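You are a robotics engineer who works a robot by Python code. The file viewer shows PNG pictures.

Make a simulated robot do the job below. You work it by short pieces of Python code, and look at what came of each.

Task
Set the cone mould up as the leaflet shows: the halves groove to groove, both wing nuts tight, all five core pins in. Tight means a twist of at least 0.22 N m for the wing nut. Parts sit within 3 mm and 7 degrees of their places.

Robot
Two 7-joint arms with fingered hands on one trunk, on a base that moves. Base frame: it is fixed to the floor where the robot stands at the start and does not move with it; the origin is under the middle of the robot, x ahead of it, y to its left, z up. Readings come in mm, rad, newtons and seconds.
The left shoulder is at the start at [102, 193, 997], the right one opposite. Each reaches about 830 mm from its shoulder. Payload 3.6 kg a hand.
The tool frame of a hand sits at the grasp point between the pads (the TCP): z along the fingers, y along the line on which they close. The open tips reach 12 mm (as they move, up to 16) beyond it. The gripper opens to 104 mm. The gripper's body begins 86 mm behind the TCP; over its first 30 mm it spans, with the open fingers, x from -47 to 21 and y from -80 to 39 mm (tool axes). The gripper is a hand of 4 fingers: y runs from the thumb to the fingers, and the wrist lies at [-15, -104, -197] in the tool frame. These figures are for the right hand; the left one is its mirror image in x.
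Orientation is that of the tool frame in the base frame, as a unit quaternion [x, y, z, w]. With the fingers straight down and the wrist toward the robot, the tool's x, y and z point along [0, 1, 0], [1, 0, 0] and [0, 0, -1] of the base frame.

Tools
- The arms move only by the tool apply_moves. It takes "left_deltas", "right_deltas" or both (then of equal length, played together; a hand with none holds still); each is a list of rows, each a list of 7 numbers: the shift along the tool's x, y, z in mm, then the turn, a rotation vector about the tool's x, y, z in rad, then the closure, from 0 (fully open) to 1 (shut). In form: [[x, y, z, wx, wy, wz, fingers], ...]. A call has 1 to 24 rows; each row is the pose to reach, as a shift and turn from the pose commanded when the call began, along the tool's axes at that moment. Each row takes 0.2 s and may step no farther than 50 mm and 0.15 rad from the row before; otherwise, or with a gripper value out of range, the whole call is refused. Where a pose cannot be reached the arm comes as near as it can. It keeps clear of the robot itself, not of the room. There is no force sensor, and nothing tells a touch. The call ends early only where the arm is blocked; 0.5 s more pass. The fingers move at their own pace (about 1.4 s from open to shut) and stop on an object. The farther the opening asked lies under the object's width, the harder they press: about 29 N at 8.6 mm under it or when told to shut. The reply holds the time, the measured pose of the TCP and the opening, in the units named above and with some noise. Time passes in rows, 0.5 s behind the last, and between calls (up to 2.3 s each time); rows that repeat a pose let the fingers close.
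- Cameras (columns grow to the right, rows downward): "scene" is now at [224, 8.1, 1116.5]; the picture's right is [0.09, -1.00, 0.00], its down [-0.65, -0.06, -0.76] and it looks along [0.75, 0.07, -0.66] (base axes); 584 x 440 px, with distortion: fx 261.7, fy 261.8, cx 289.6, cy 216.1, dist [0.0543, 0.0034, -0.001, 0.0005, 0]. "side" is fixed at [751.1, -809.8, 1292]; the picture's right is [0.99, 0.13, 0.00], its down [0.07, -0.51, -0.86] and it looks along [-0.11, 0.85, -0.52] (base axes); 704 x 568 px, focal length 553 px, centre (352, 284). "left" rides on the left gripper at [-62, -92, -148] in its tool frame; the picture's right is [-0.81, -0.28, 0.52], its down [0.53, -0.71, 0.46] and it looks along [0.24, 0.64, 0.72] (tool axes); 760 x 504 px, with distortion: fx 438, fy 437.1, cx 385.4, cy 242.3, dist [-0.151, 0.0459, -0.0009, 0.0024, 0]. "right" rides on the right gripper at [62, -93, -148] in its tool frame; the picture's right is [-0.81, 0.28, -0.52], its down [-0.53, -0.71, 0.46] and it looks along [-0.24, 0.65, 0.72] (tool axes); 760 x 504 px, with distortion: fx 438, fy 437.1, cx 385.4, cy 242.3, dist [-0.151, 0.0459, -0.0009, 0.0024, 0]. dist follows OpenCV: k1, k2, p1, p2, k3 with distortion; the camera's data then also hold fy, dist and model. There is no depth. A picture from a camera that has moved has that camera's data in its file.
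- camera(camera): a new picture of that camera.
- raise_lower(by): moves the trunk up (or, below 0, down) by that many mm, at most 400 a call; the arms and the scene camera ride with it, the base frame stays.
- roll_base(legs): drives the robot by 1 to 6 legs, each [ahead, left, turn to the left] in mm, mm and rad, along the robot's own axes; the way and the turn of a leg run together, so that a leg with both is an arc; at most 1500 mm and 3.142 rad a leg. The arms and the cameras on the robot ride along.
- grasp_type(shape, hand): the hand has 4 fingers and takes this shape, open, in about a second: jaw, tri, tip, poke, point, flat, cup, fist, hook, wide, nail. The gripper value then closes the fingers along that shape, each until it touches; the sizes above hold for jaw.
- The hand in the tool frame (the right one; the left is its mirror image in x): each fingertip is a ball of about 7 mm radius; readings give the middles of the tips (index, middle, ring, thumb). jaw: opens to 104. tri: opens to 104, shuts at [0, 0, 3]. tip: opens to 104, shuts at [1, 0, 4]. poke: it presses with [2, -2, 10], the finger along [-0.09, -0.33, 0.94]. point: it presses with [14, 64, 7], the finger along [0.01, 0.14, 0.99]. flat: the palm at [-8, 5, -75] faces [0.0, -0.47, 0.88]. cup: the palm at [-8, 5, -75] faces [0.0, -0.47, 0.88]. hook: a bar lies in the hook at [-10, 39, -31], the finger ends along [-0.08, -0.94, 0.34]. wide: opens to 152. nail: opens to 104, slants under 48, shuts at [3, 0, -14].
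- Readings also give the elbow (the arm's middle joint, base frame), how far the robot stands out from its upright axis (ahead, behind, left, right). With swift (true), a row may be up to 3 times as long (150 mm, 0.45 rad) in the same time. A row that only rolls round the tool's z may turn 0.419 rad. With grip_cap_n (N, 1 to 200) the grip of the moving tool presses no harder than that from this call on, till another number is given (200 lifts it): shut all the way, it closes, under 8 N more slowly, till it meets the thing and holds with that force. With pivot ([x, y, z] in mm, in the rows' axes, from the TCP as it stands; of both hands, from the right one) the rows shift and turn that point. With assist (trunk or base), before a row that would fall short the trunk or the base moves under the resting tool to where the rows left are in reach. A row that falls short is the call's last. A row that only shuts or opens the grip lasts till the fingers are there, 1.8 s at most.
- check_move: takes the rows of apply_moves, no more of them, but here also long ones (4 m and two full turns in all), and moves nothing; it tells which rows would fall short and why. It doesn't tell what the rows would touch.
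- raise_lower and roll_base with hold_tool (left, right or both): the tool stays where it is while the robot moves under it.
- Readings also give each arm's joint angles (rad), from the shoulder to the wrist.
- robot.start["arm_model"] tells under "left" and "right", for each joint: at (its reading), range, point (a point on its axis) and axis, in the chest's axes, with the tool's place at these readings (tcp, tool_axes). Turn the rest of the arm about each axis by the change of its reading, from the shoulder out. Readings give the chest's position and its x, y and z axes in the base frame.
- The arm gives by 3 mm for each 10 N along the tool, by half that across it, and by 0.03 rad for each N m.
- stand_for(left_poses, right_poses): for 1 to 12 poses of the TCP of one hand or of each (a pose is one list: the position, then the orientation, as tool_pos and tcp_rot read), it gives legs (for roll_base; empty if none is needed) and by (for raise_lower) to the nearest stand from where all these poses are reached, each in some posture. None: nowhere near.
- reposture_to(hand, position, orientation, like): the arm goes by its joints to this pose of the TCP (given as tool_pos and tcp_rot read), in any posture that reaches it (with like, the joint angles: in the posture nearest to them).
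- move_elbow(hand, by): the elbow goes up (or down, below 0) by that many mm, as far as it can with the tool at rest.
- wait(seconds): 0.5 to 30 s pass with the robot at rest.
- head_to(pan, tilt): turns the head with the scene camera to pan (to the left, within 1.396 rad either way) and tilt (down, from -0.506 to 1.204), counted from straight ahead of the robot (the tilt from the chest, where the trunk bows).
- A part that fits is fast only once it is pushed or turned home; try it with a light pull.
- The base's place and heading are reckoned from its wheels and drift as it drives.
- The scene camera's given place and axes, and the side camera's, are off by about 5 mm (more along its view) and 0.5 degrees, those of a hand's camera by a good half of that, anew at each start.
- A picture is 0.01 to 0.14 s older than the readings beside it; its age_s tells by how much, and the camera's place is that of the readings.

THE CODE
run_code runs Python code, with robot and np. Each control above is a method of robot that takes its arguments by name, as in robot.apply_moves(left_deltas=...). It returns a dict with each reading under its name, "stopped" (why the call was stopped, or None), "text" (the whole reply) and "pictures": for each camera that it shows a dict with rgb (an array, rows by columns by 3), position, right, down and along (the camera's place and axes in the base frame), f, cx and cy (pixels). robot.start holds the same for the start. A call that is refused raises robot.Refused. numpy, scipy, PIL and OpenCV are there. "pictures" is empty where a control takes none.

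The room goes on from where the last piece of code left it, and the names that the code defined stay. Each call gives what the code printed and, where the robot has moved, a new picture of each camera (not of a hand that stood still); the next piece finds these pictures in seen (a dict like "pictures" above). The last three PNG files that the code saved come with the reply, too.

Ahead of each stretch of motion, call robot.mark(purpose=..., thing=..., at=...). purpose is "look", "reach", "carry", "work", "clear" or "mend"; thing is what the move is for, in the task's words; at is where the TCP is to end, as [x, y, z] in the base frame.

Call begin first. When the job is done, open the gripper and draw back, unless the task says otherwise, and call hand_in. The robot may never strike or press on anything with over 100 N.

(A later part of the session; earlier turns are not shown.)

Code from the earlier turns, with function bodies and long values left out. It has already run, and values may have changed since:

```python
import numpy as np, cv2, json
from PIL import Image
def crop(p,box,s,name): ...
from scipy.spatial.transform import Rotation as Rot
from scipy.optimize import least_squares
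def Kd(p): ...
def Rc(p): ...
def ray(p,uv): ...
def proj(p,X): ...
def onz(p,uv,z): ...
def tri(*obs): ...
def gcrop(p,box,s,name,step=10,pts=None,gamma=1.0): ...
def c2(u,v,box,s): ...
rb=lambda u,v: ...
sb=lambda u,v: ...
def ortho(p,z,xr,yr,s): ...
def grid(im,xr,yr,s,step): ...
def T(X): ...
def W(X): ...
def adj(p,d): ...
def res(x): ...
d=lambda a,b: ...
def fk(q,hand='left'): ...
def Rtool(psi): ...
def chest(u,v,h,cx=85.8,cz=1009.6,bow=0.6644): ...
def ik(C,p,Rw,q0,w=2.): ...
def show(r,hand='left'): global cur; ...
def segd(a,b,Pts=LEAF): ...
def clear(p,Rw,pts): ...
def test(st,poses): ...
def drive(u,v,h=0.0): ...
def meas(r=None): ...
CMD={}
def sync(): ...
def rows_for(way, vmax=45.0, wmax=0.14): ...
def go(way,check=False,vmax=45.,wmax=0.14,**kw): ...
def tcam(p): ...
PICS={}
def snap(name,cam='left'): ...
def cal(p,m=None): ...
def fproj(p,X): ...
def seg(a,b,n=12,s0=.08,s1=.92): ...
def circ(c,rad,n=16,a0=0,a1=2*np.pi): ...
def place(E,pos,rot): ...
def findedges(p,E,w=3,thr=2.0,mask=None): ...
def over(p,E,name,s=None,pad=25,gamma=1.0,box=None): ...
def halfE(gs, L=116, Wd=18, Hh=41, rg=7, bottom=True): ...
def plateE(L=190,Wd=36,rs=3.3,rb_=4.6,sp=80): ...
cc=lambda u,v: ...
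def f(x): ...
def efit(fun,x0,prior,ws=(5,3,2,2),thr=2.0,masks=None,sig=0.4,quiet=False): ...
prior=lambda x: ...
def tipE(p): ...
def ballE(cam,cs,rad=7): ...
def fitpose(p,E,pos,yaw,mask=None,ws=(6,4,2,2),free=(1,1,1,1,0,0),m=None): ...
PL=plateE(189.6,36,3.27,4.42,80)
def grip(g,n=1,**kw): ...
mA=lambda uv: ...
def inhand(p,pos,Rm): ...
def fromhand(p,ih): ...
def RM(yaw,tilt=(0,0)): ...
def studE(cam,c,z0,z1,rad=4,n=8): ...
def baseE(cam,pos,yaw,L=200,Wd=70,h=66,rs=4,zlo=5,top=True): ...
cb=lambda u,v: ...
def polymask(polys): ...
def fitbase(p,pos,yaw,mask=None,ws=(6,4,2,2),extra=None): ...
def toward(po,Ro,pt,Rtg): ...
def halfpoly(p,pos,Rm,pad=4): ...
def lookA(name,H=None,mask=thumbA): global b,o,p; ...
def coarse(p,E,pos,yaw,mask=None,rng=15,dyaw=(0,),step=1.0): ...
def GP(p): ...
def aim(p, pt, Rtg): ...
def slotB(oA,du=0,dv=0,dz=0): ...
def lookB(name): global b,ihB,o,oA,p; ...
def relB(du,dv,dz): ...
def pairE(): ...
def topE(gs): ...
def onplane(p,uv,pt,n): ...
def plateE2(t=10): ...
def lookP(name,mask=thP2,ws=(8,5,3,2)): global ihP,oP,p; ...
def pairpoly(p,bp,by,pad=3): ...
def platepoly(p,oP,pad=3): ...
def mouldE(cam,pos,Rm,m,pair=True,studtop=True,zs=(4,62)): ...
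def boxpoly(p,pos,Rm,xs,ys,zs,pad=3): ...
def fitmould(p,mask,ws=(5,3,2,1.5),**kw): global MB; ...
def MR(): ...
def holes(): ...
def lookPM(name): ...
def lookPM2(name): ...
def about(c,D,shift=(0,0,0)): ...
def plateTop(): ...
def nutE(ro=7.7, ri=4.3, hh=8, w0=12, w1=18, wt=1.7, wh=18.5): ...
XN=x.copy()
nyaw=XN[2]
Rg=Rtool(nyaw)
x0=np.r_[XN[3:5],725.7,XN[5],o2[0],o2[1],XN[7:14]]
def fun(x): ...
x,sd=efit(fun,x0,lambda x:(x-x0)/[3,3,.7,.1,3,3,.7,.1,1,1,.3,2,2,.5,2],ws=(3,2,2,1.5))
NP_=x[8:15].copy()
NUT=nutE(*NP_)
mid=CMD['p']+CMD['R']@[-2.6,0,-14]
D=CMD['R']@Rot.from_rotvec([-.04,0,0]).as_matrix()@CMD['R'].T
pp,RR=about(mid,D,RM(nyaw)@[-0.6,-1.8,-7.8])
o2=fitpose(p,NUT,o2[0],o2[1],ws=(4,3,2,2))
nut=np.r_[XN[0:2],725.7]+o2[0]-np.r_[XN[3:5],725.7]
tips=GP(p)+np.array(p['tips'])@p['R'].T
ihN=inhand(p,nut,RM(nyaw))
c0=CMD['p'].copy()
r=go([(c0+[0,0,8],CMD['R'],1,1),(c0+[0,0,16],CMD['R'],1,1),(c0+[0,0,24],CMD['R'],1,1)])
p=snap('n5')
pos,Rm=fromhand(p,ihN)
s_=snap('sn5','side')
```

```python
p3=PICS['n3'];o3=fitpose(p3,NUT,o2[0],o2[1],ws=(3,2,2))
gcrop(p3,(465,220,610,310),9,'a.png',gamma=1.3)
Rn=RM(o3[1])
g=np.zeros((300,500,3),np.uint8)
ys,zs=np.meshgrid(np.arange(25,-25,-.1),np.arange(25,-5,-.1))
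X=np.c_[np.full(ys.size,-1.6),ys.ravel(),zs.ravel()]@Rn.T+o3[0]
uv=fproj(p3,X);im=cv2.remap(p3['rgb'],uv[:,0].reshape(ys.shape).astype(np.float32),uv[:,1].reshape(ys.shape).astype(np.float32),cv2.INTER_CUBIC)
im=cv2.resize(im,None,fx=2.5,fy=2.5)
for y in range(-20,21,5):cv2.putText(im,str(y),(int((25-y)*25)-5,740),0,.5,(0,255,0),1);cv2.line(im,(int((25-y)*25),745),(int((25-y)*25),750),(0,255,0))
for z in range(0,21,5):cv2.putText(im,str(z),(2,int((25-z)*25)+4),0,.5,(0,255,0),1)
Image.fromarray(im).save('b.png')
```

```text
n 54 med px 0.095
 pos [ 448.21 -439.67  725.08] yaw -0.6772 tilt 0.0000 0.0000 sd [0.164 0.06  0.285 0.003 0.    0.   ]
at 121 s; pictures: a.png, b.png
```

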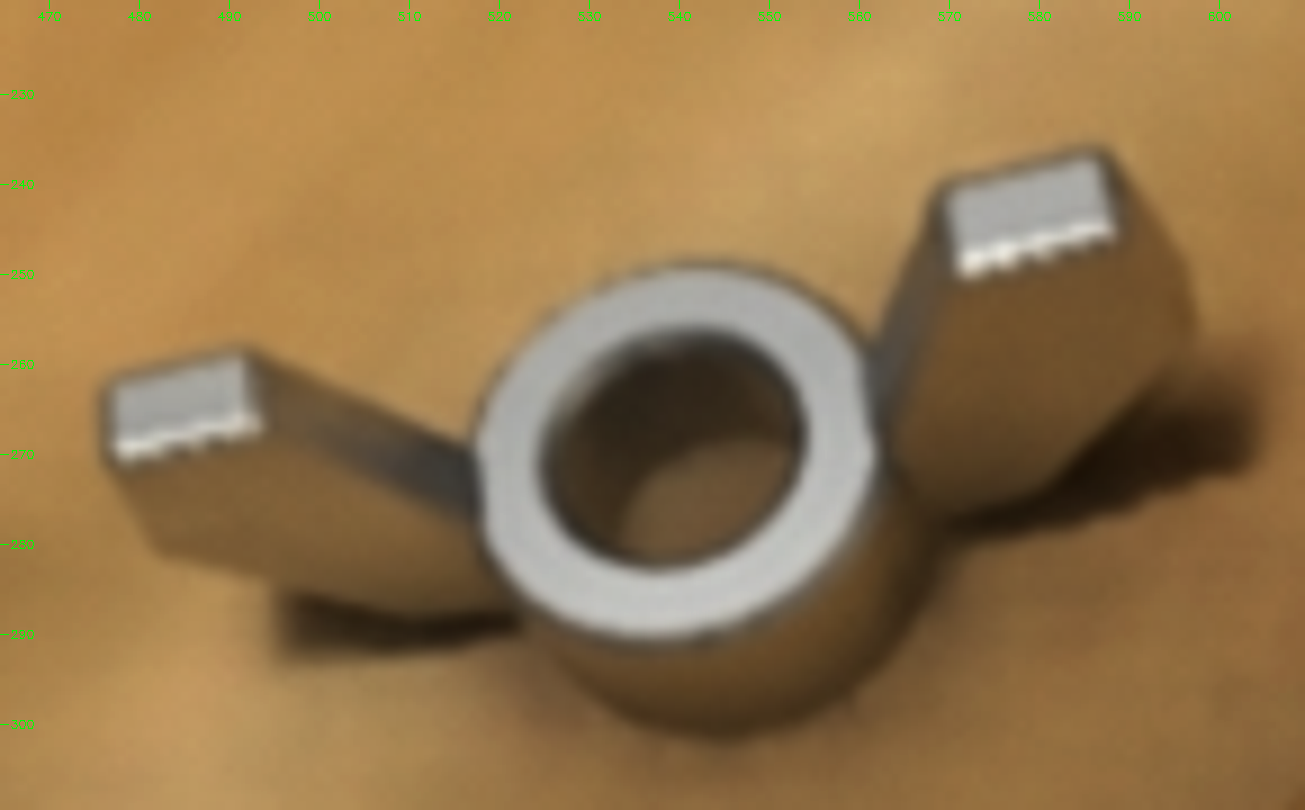

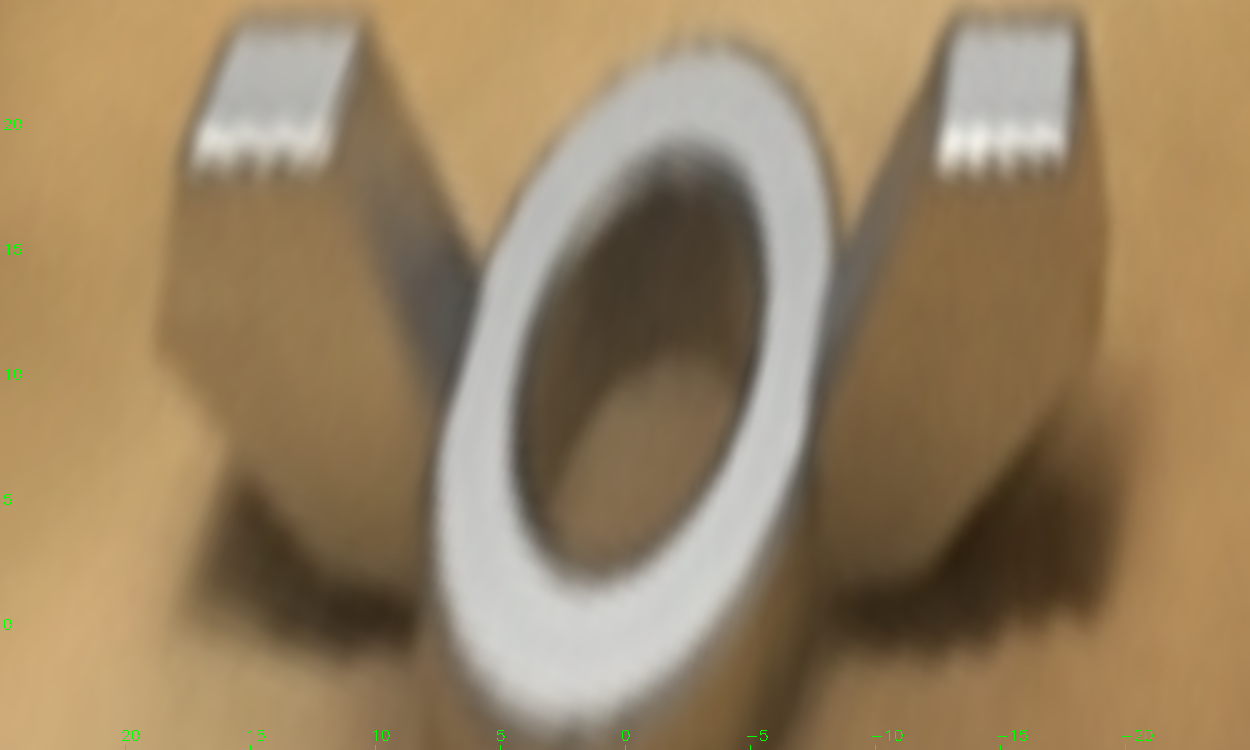

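```python
def nutFull():
    E=[circ((0,0,8),4.75,16),circ((0,0,8),7.55,7,-1.0,1.0),circ((0,0,8),7.55,9,np.pi-1.15,np.pi+1.15)]
    for s in(-1,1):
        n=-1.6;f=1.6
        E+=[seg((n,s*12.4,18.4),(n,s*17.5,18.4),4,.15,.85),seg((f,s*12.4,18.4),(f,s*17.5,18.4),4,.15,.85),seg((n,s*17.6,18.5),(f,s*17.6,18.5),2,.35,.65),
            seg((n,s*17.7,18.2),(n,s*18.9,11),4,.2,.8),seg((n,s*18.9,11),(n,s*12,2.3),6,.1,.9),seg((n,s*7.9,9),(n,s*12.1,18.2),5,.2,.8),seg((f,s*7.9,9),(f,s*12.1,18.2),5,.2,.8)]
    return np.vstack(E)
NF=nutFull()
thN2=polymask([[(0,100),(300,100),(384,270),(384,283),(372,296),(358,296),(345,280),(350,310),(352,345),(225,330),(100,504),(0,504)],[(361,345),(363,324),(372,313),(385,310),(398,316),(408,332),(425,380),(400,415),(340,440),(340,345)]])
def fitnut(p,pos,Rm,mask=thN2,ws=(3,2,2,1.5),sg=(1.5,1.5,1.5,.2,.2,.2),thr=1.0,E=None):
    E=NF if E is None else E
    c=np.array([0,0,7.])
    def pose(x):
        R_=Rot.from_rotvec(x[3:]).as_matrix()@Rm;return pos+Rm@c+x[:3]-R_@c,R_
    fun=lambda x:[(p,place(E,*pose(x)))]
    x,sd=efit(fun,np.zeros(6),lambda x:x/np.array(sg),ws=ws,masks=[mask] if mask else None,thr=thr)
    P_,R_=pose(x);print(' nut',P_,'zxy',np.array2string(Rot.from_matrix(R_).as_euler('zxy'),precision=3),'sd',np.array2string(sd,precision=2),'in grasp',p['R'].T@(P_-GP(p)))
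    return P_,R_,fun(x)[0][1]
p=PICS['n5'];pos,Rm=fromhand(p,ihN)
cor={(-1.5,-12.4,18.5):(385.7,278.7),(-1.5,-17.5,18.5):(396,270.8),(1.5,-17.6,18.5):(392.7,265.7),(-1.6,-18.9,11):(409.7,277.7),(0,0,8):(375.7,305.3)}
Xl=np.array(list(cor));U=np.array(list(cor.values()))
s=least_squares(lambda x:np.r_[(fproj(p,(Xl-[0,0,7])@(Rot.from_rotvec(x[3:]).as_matrix()@Rm).T+pos+Rm@[0,0,7]+x[:3])-U).ravel()/.5,x/[1,1,1,.2,.2,.2]],np.zeros(6));print(s.x,s.fun)
R_=Rot.from_rotvec(s.x[3:]).as_matrix()@Rm;P_=pos+Rm@[0,0,7]+s.x[:3]-R_@[0,0,7]
oN=fitnut(p,P_,R_,ws=(2,2,1.5));over(p,oN[2],'a.png',gamma=.7,box=(330,245,430,345))
print('axis in table frame',oN[1][:,2],'in tool',p['R'].T@oN[1][:,2])
```

```text
[-0.16 -0.77 -1.03 -0.05  0.03  0.06] [-1.19  0.9  -0.45  0.43  1.47 -0.99  0.51 -0.74 -0.57  0.39 -0.16 -0.77 -1.03 -0.23  0.16  0.31]
n 44 med px 0.187
 nut [ 487.06 -389.27  746.51] zxy [-0.222 -0.106  0.039] sd [0.63 0.17 0.74 0.01 0.01 0.01] in grasp [-2.97 -1.19 -4.25]
axis in table frame [0.04 0.11 0.99] in tool [ 0.11  0.04 -0.99]
at 121 s; pictures: a.png
```

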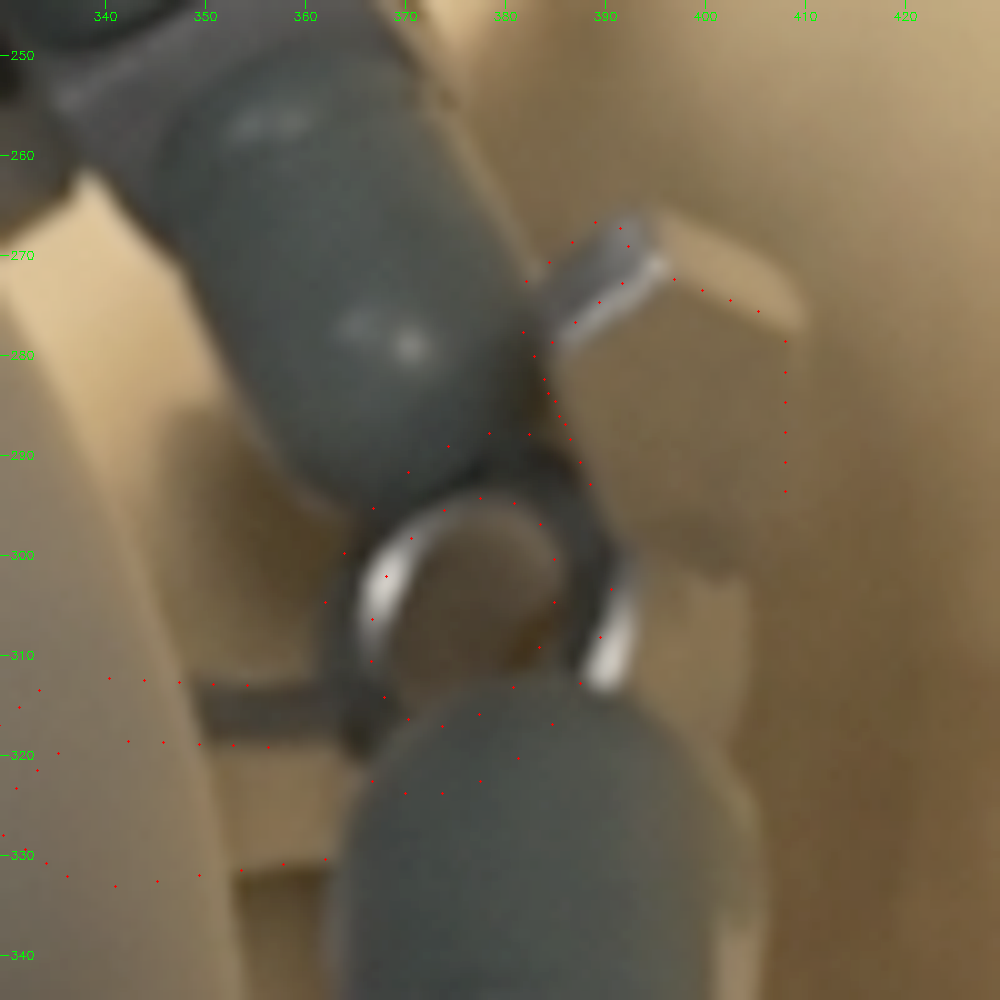

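```python
ihN=inhand(p,oN[0],oN[1])
Rl=lambda psi:Rtool(psi)@Rot.from_rotvec([-.04,0,0]).as_matrix()
r=go([((490,-384,770),CMD['R'],1,1),((510,-390,870),Rl(-.15),1,3),((565,-370,1015),Rl(.05),1,4),((568,-365,1032),Rl(.08),1,1)])
p=snap('n6');pos,Rm=fromhand(p,ihN);oN=fitnut(p,pos,Rm);print(p['tips'])
over(p,oN[2],'b.png',gamma=.7,box=(330,245,430,345))
if p['tips'][0][1]-p['tips'][3][1]>22:
    r=drive(135,155)
    p=snap('n7');pos,Rm=fromhand(p,ihN);oN=fitnut(p,pos,Rm);print(p['tips'])
    over(p,oN[2],'a.png',gamma=.7,box=(330,245,430,345))
```

```text
t 123.5 stop None T [ 567.75 -366.07 1033.8 ] rpy [-0.003 -0.04   0.08 ] open 10.4 elb [ 368. -100. 1126.] q [ 1.84  1.04 -1.03  2.09  0.94 -1.75  1.25] base [ -12.97 -444.16] 0.012 chest [188.5, -424.8, 1165.7]
  meas-cmd [-0.25 -1.07  1.8 ] [-0.0026 -0.0001 -0.0002]
n 46 med px 0.389
 nut [ 565.99 -373.06 1041.53] zxy [ 0.172 -0.118 -0.008] sd [0.55 0.36 0.75 0.01 0.01 0.01] in grasp [-4.7  -3.4  -6.82]
[[-4.3, 11.7, -12.9], [9.5, -2.9, -60.2], [24.2, -4.6, -64.3], [-2.2, -13.8, -14.6]]
t 129.4 stop None T [ 716.93  217.59 1034.8 ] rpy [-0.    -0.043  0.074] open 10.5 elb [ 518.  483. 1130.] q [ 1.84  1.04 -1.04  2.09  0.93 -1.75  1.25] base [134.04 142.37] 0.006 chest [135.8, 178.0, 1166.3]
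n 41 med px 0.287
 nut [ 716.99  212.22 1041.  ] zxy [ 0.155 -0.083 -0.001] sd [0.49 0.31 0.66 0.01 0.01 0.01] in grasp [-3.68 -1.74 -4.85]
[[-4.3, 11.7, -12.9], [9.5, -2.9, -60.2], [25.4, -4.7, -65.1], [-2.9, -14.1, -16.1]]
at 129 s; pictures: scene, right, left, side, b.png, a.png
```

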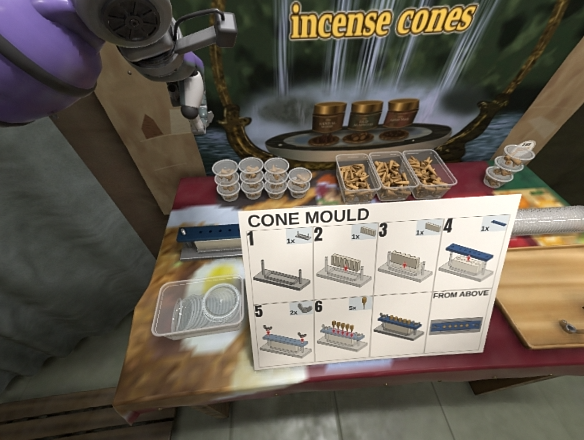

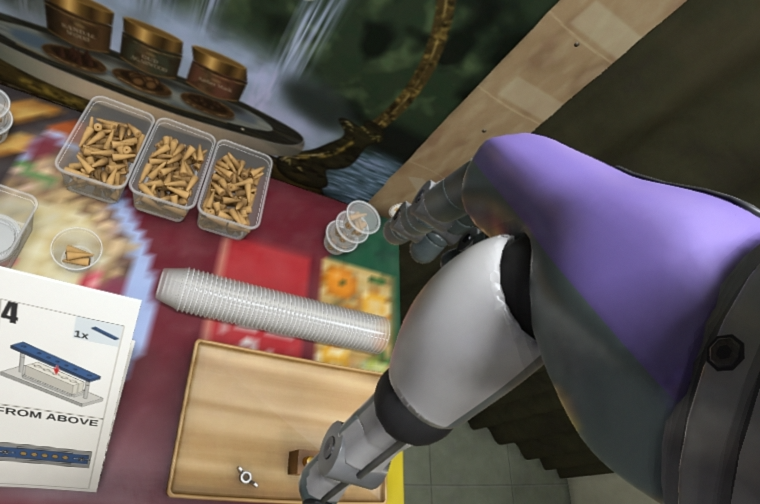

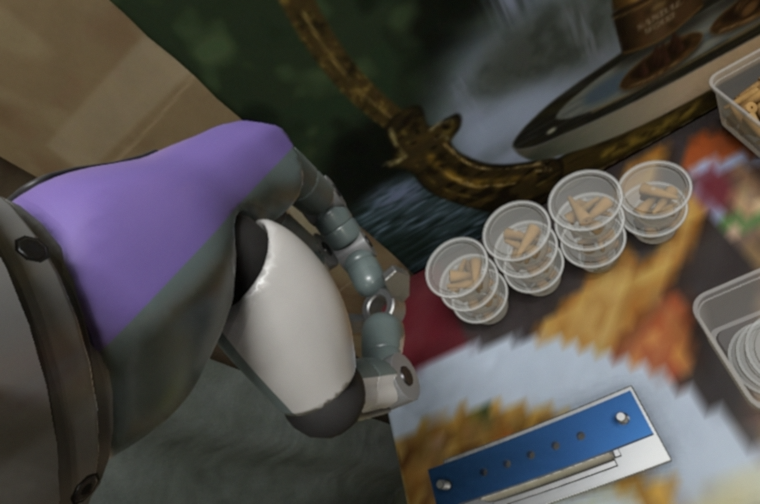

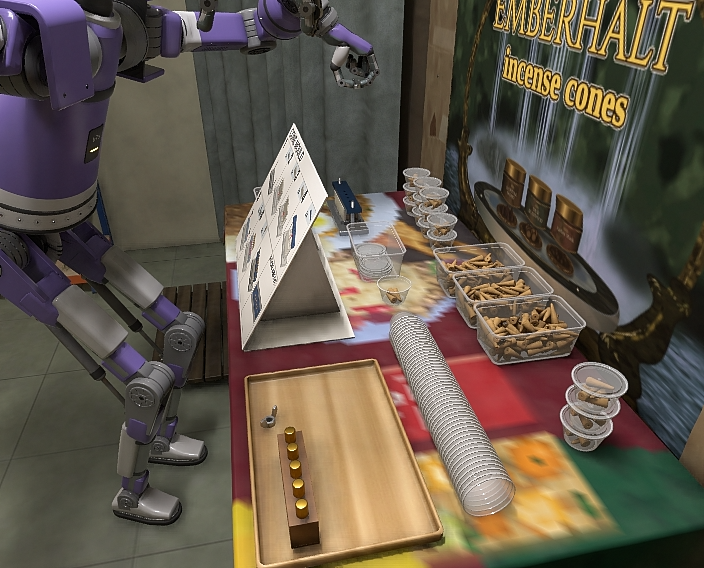

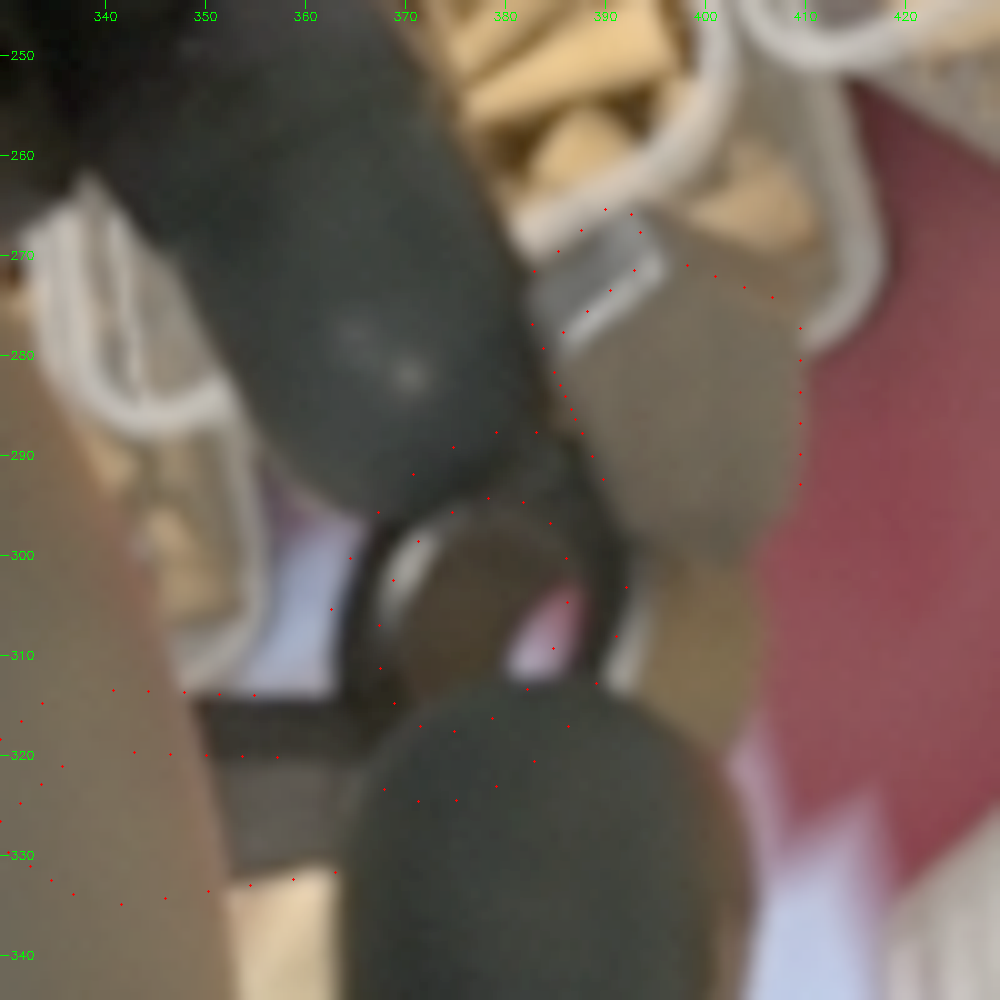

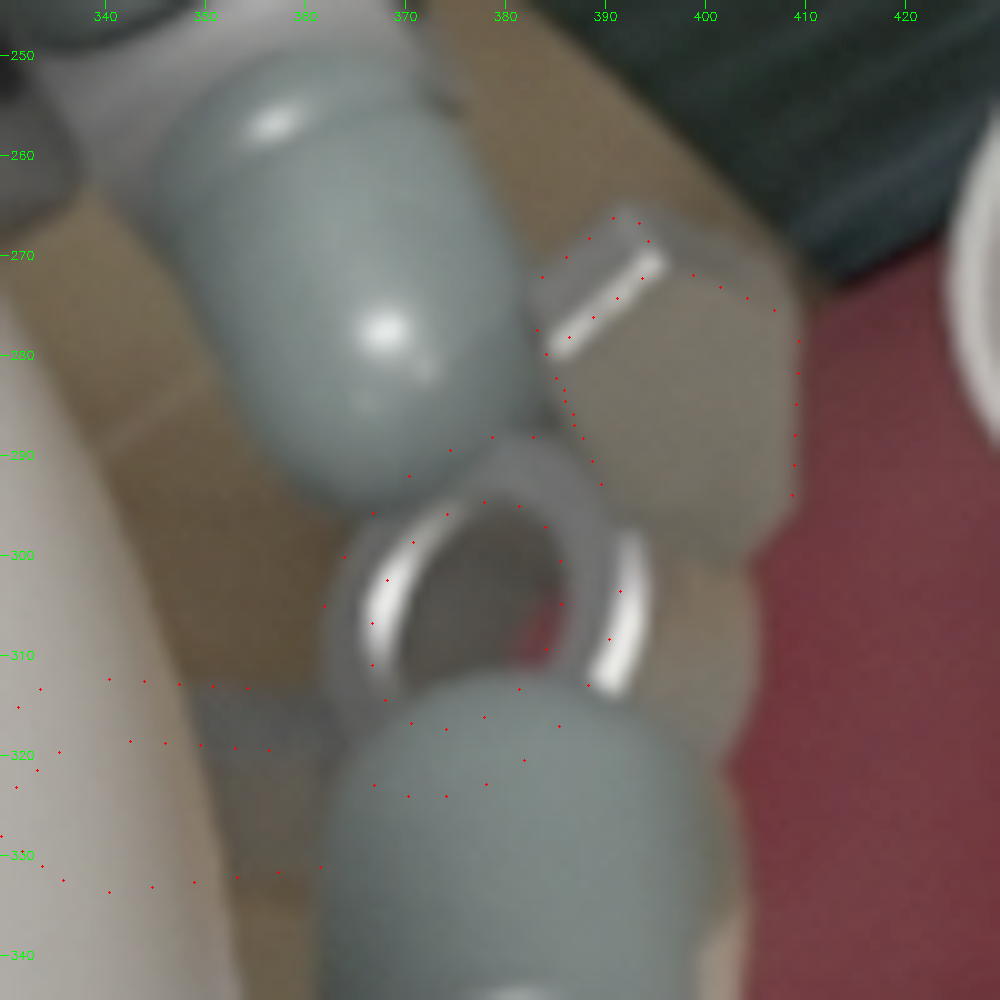

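```python
ihN=inhand(p,oN[0],oN[1])
PTOP=np.vstack([PL[:-28],seg((-18,-94.8,0),(-18,94.8,0),30)])
def lookplate(p,mask,pos,yaw,rng=0,ws=(4,3,2,2),E=None):
    E=PTOP if E is None else E
    if rng: pos,yaw=coarse(p,E,pos,yaw,mask,rng=rng,dyaw=(-.02,0,.02))
    return fitpose(p,E,pos,yaw,mask=mask,ws=ws)
thN3=polymask([[(0,100),(300,100),(395,255),(415,275),(412,335),(428,385),(415,410),(345,445),(280,425),(225,340),(100,504),(0,504)]])
oP=lookplate(p,thN3,[694,233.6,786.9],-.003,rng=20);over(*oP[3][0],'b.png')
def stud(oP,k): return oP[0]+RM(oP[1])@[0.3,80*k+0.46,14.1]
def nutto(oN,pt,dpsi=0):
    # level the nut's axis, keep yaw (+dpsi), put its bottom centre at pt
    ax=oN[1][:,2];v=np.cross(ax,[0,0,1.]);D=Rot.from_euler('z',dpsi).as_matrix()@Rot.from_rotvec(v/ (np.linalg.norm(v)+1e-12)*np.arcsin(np.linalg.norm(v))).as_matrix()
    return pt+D@(CMD['p']-oN[0]),D@CMD['R']
pp,RR=nutto(oN,stud(oP,1)+[0,0,35],0.17);print(pp)
r=go([((705,290,990),RR,1,2),(pp+[2,-2,40],RR,1,3),(pp,RR,1,2)])
p=snap('n8');pos,Rm=fromhand(p,ihN);oN=fitnut(p,pos,Rm)
oP=lookplate(p,thN3,oP[0],oP[1],ws=(8,5,3,2))
print('nut - stud',oN[0]-stud(oP,1))
over(p,np.vstack([oN[2],oP[3][0][1],circ(stud(oP,1),3.3,12),circ(stud(oP,-1),3.3,12)]),'a.png',gamma=.7)
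```

```text
coarse (np.float64(1483.7755633474776), np.float64(3.0), np.float64(1.0), 0)
n 122 med px 0.194
 pos [696.62 234.84 787.96] yaw -0.0066 tilt -0.0000 -0.0000 sd [0.094 0.091 0.382 0.001 0.    0.   ]
[696.4  321.06 831.32]
t 131.3 stop None T [695.57 321.12 829.6 ] rpy [ 0.086 -0.045  0.239] open 10.4 elb [ 455.  543. 1089.] q [ 1.39  1.27 -1.26  2.11  0.51 -1.39  1.53] base [134.07 142.46] 0.006 chest [135.4, 177.7, 1168.4]
  meas-cmd [-0.83  0.05 -1.72] [ 0.0024  0.0044 -0.0011]
n 34 med px 0.538
 nut [695.16 313.39 837.23] zxy [ 0.247 -0.077  0.171] sd [0.58 0.61 0.87 0.01 0.02 0.01] in grasp [-4.81 -4.15 -5.85]
n 107 med px 0.1
 pos [695.11 235.3  786.9 ] yaw -0.0033 tilt -0.0000 0.0000 sd [0.056 0.031 0.125 0.001 0.    0.   ]
nut - stud [-0.51 -2.38 36.23]
at 131 s; pictures: scene, left, side, b.png, a.png
```

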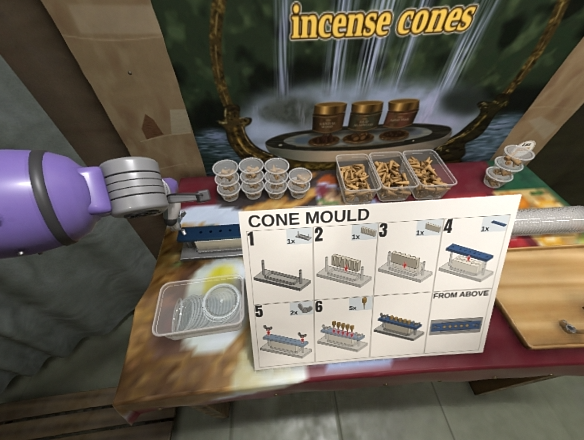

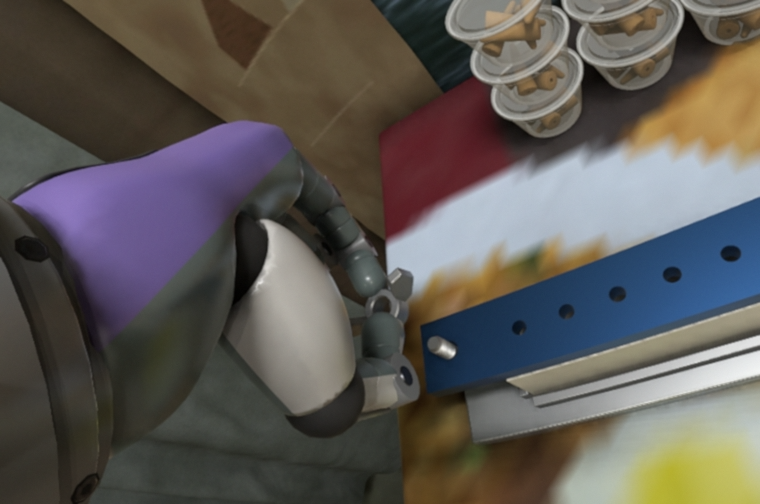

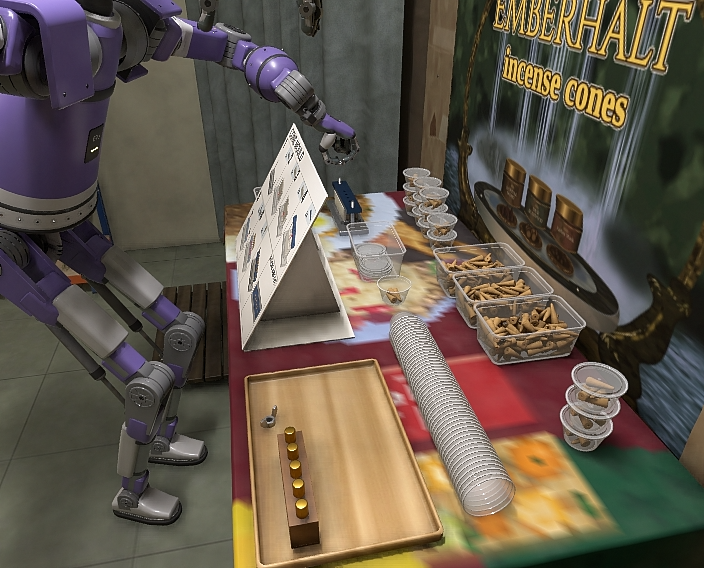

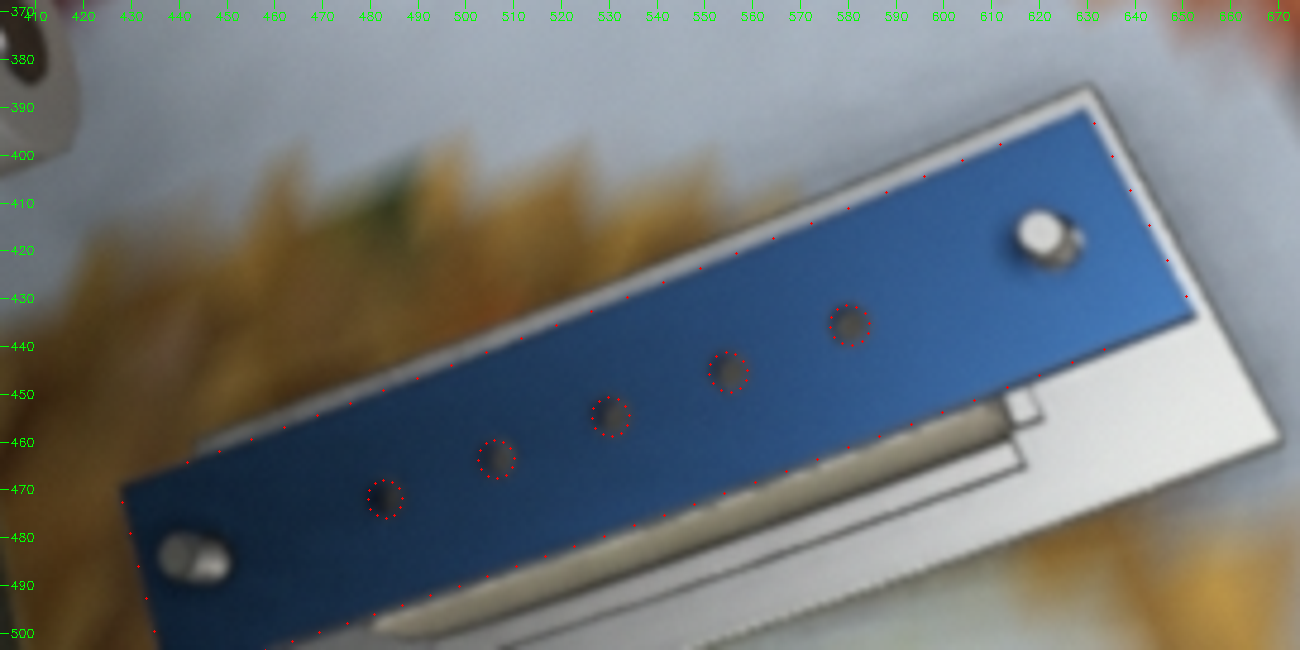

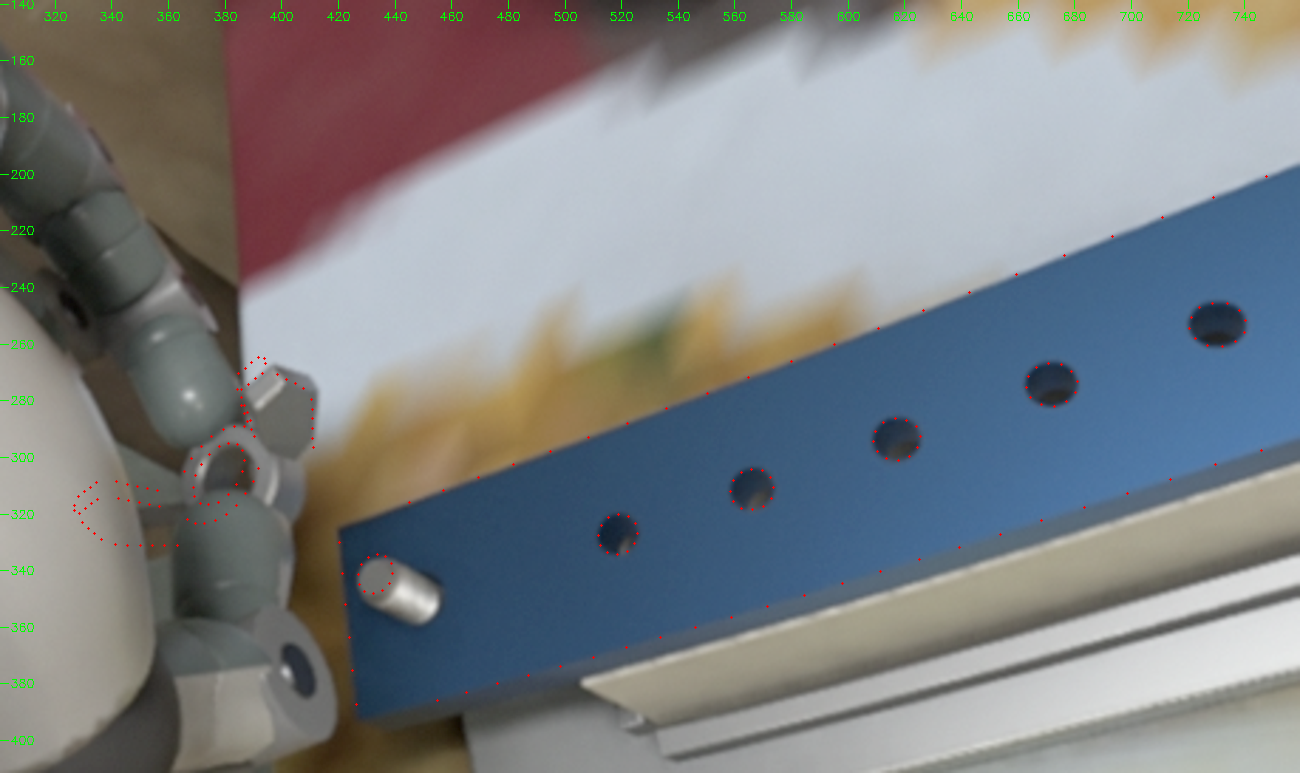

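```python
print(p['tips'])
gcrop(p,(345,255,425,340),12,'a.png',gamma=.9)
gcrop(p,(415,320,470,370),14,'b.png',gamma=.8,pts=fproj(p,stud(oP,1)))
s_=snap('sn8','side');gcrop(s_,(315,130,370,195),14,'c.png',gamma=.9)
```

```text
[[-4.3, 11.7, -12.9], [9.5, -2.9, -60.2], [25.4, -4.7, -65.1], [-1.9, -14.1, -16.0]]
at 131 s; pictures: a.png, b.png, c.png
```

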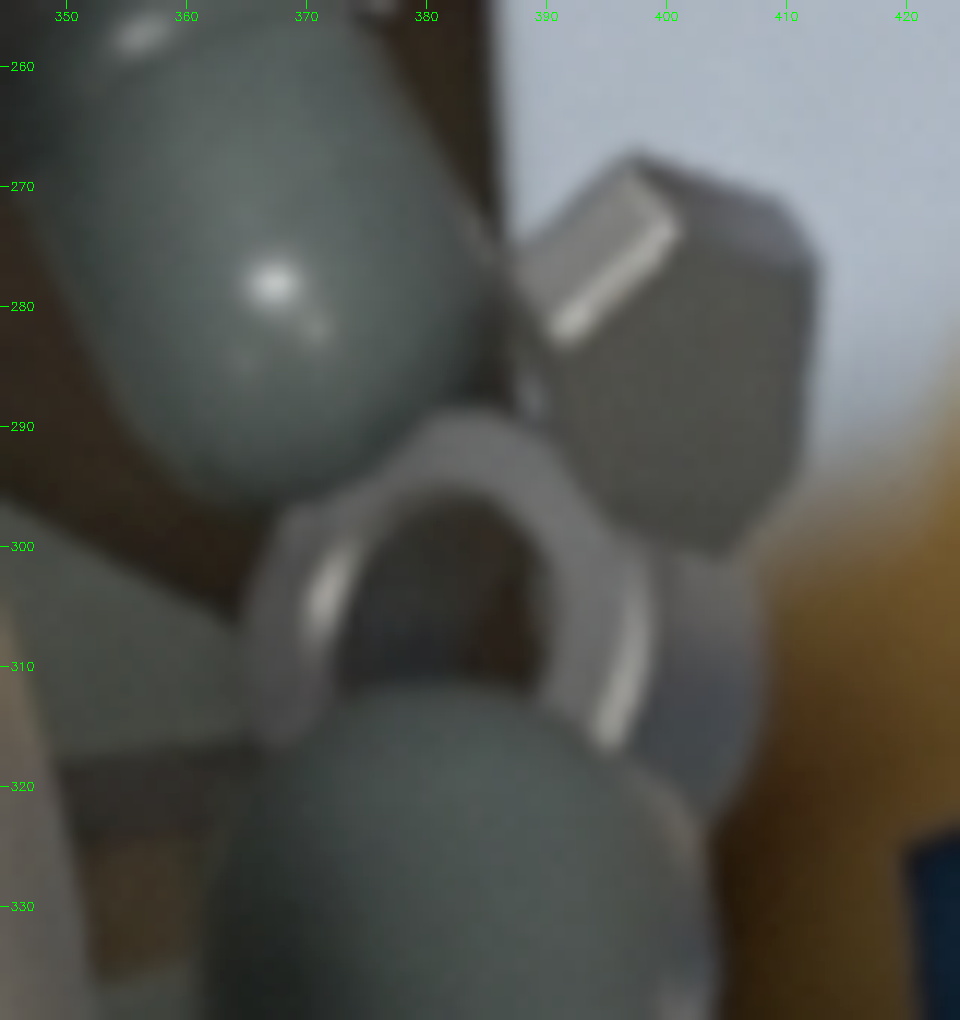

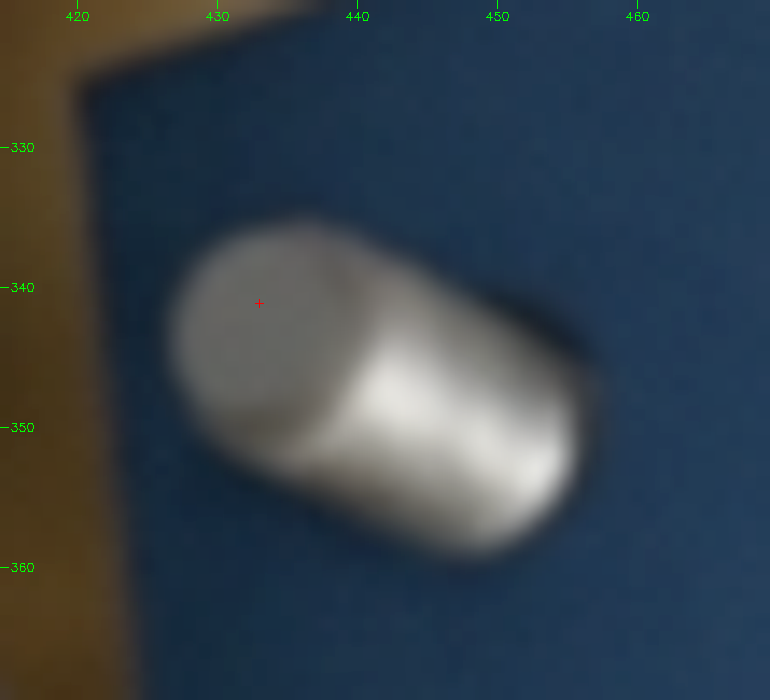

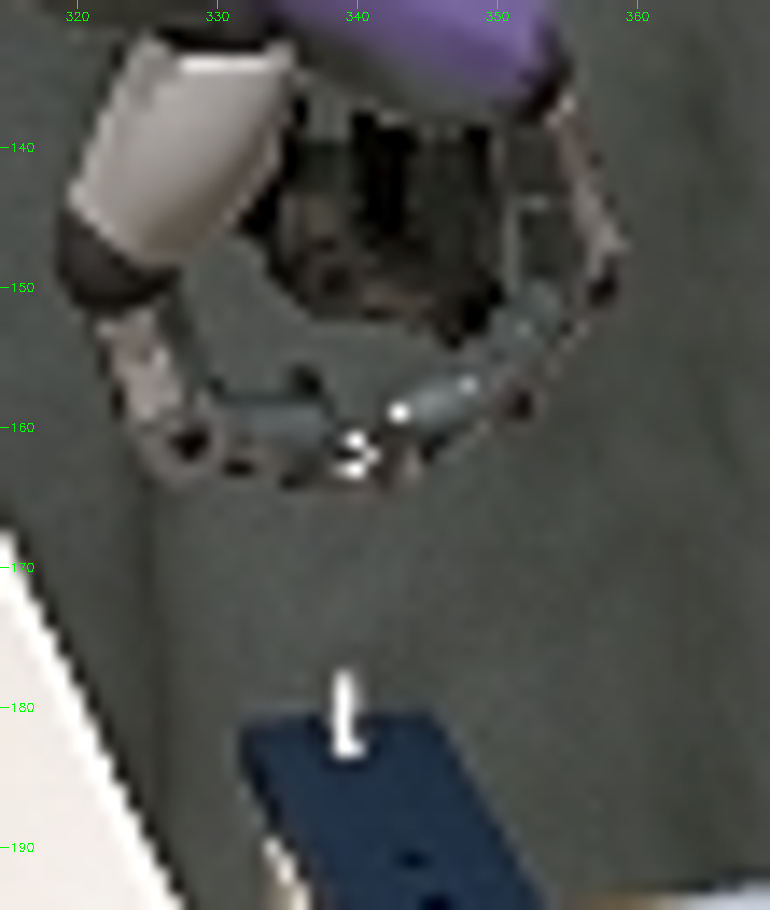

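```python
def manual_nut(p,cor,pos,Rm,sg=(2,2,2,.3,.3,.3)):
    Xl=np.array(list(cor));U=np.array(list(cor.values()))
    def f(x):
        R_=Rot.from_rotvec(x[3:]).as_matrix()@Rm;c=pos+Rm@[0,0,7]+x[:3]
        return np.r_[(fproj(p,(Xl-[0,0,7])@R_.T+c)-U).ravel()/.5,x/np.array(sg),((p['R'].T@(c-GP(p)))[1]+1.3)/.6]
    s=least_squares(f,np.zeros(6));print(s.x,s.fun)
    R_=Rot.from_rotvec(s.x[3:]).as_matrix()@Rm;return pos+Rm@[0,0,7]+s.x[:3]-R_@[0,0,7],R_
pos,Rm=fromhand(p,ihN)
P_,R_=manual_nut(p,{(-1.5,-12.4,18.5):(391.3,282.7),(-1.5,-17.5,18.5):(401,273.5),(1.5,-17.6,18.5):(397.3,267.7),(-1.6,-18.9,11):(413,277),(-1.6,-12,2.3):(411,294),(0,0,8):(380.8,307.5)},pos,Rm)
print(p['R'].T@(P_-GP(p)),Rot.from_matrix(R_).as_euler('zxy'))
oN=fitnut(p,P_,R_,ws=(2,1.5,1.5),sg=(.4,.4,.4,.1,.1,.1));over(p,oN[2],'a.png',gamma=.7,box=(330,245,430,345))
st=onz(p,(433.2,342.7),oP[0][2]+14.1);SL=RM(oP[1]).T@(st-oP[0]);print(SL,oN[0]-st)
```

```text
[ 0.21 -0.01 -2.54  0.06 -0.17  0.09] [-0.32  0.11  0.06  0.09 -0.24  0.14  0.89 -0.66  0.24  0.04 -0.72  0.23  0.1  -0.   -1.27  0.21 -0.57  0.31 -0.02]
[-3.74 -0.39 -2.36] [ 0.41  0.07 -0.16]
n 44 med px 0.251
 nut [698.98 315.51 834.07] zxy [ 0.399  0.066 -0.191] sd [0.18 0.19 0.28 0.01 0.01 0.01] in grasp [-3.94 -0.08 -2.42]
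[-0.45 80.46 14.1 ] [ 4.06 -0.26 33.07]
at 131 s; pictures: a.png
```

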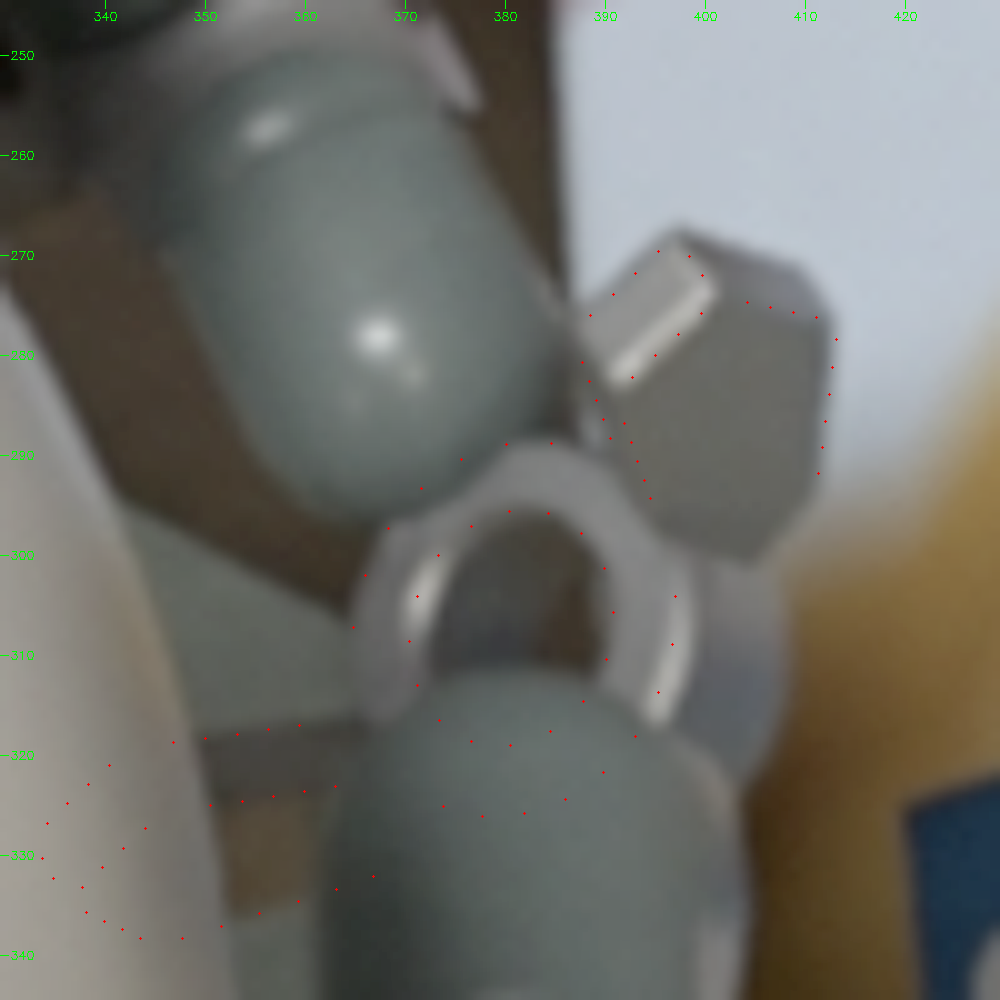

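```python
ihN=inhand(p,oN[0],oN[1])
def studL(): return oP[0]+RM(oP[1])@SL
pp,RR=nutto(oN,studL()+[0,0,2.5],0.0)
r=go([(pp+[0,0,8],RR,1,3),(pp,RR,1,1)])
p=snap('n9');pos,Rm=fromhand(p,ihN);oN=fitnut(p,pos,Rm,ws=(4,3,2,1.5),sg=(.7,.7,.7,.1,.1,.1))
thN4=polymask([[(0,100),(300,100),(395,255),(418,270),(420,335),(428,385),(415,410),(345,445),(280,425),(225,340),(100,504),(0,504)]])
oP=lookplate(p,thN4,oP[0],oP[1],ws=(6,4,3,2))
print('nut - stud',oN[0]-studL(),p['tips'])
over(p,np.vstack([oN[2],circ(studL(),3.3,12)]),'a.png',gamma=.8,box=(335,250,435,350))
```

```text
t 132.5 stop None T [689.31 321.4  799.3 ] rpy [0.067 0.155 0.242] open 10.4 elb [ 461.  538. 1082.] q [ 1.39  1.24 -1.24  1.97  0.73 -1.3   1.4 ] base [134.07 142.46] 0.006 chest [135.4, 177.6, 1168.4]
  meas-cmd [-2.52  0.25 -1.63] [0.0027 0.0022 0.0017]
n 41 med px 0.266
 nut [694.64 315.41 803.15] zxy [0.401 0.002 0.007] sd [0.19 0.26 0.48 0.01 0.01 0.01] in grasp [-4.11 -0.48 -2.85]
n 103 med px 0.157
 pos [696.3  234.88 785.93] yaw -0.0066 tilt -0.0000 0.0000 sd [0.046 0.03  0.135 0.001 0.    0.   ]
nut - stud [-1.73  0.06  3.12] [[-4.3, 11.7, -12.9], [9.5, -2.9, -60.2], [25.4, -4.7, -65.1], [-1.9, -14.1, -16.0]]
at 132 s; pictures: scene, left, side, a.png
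```

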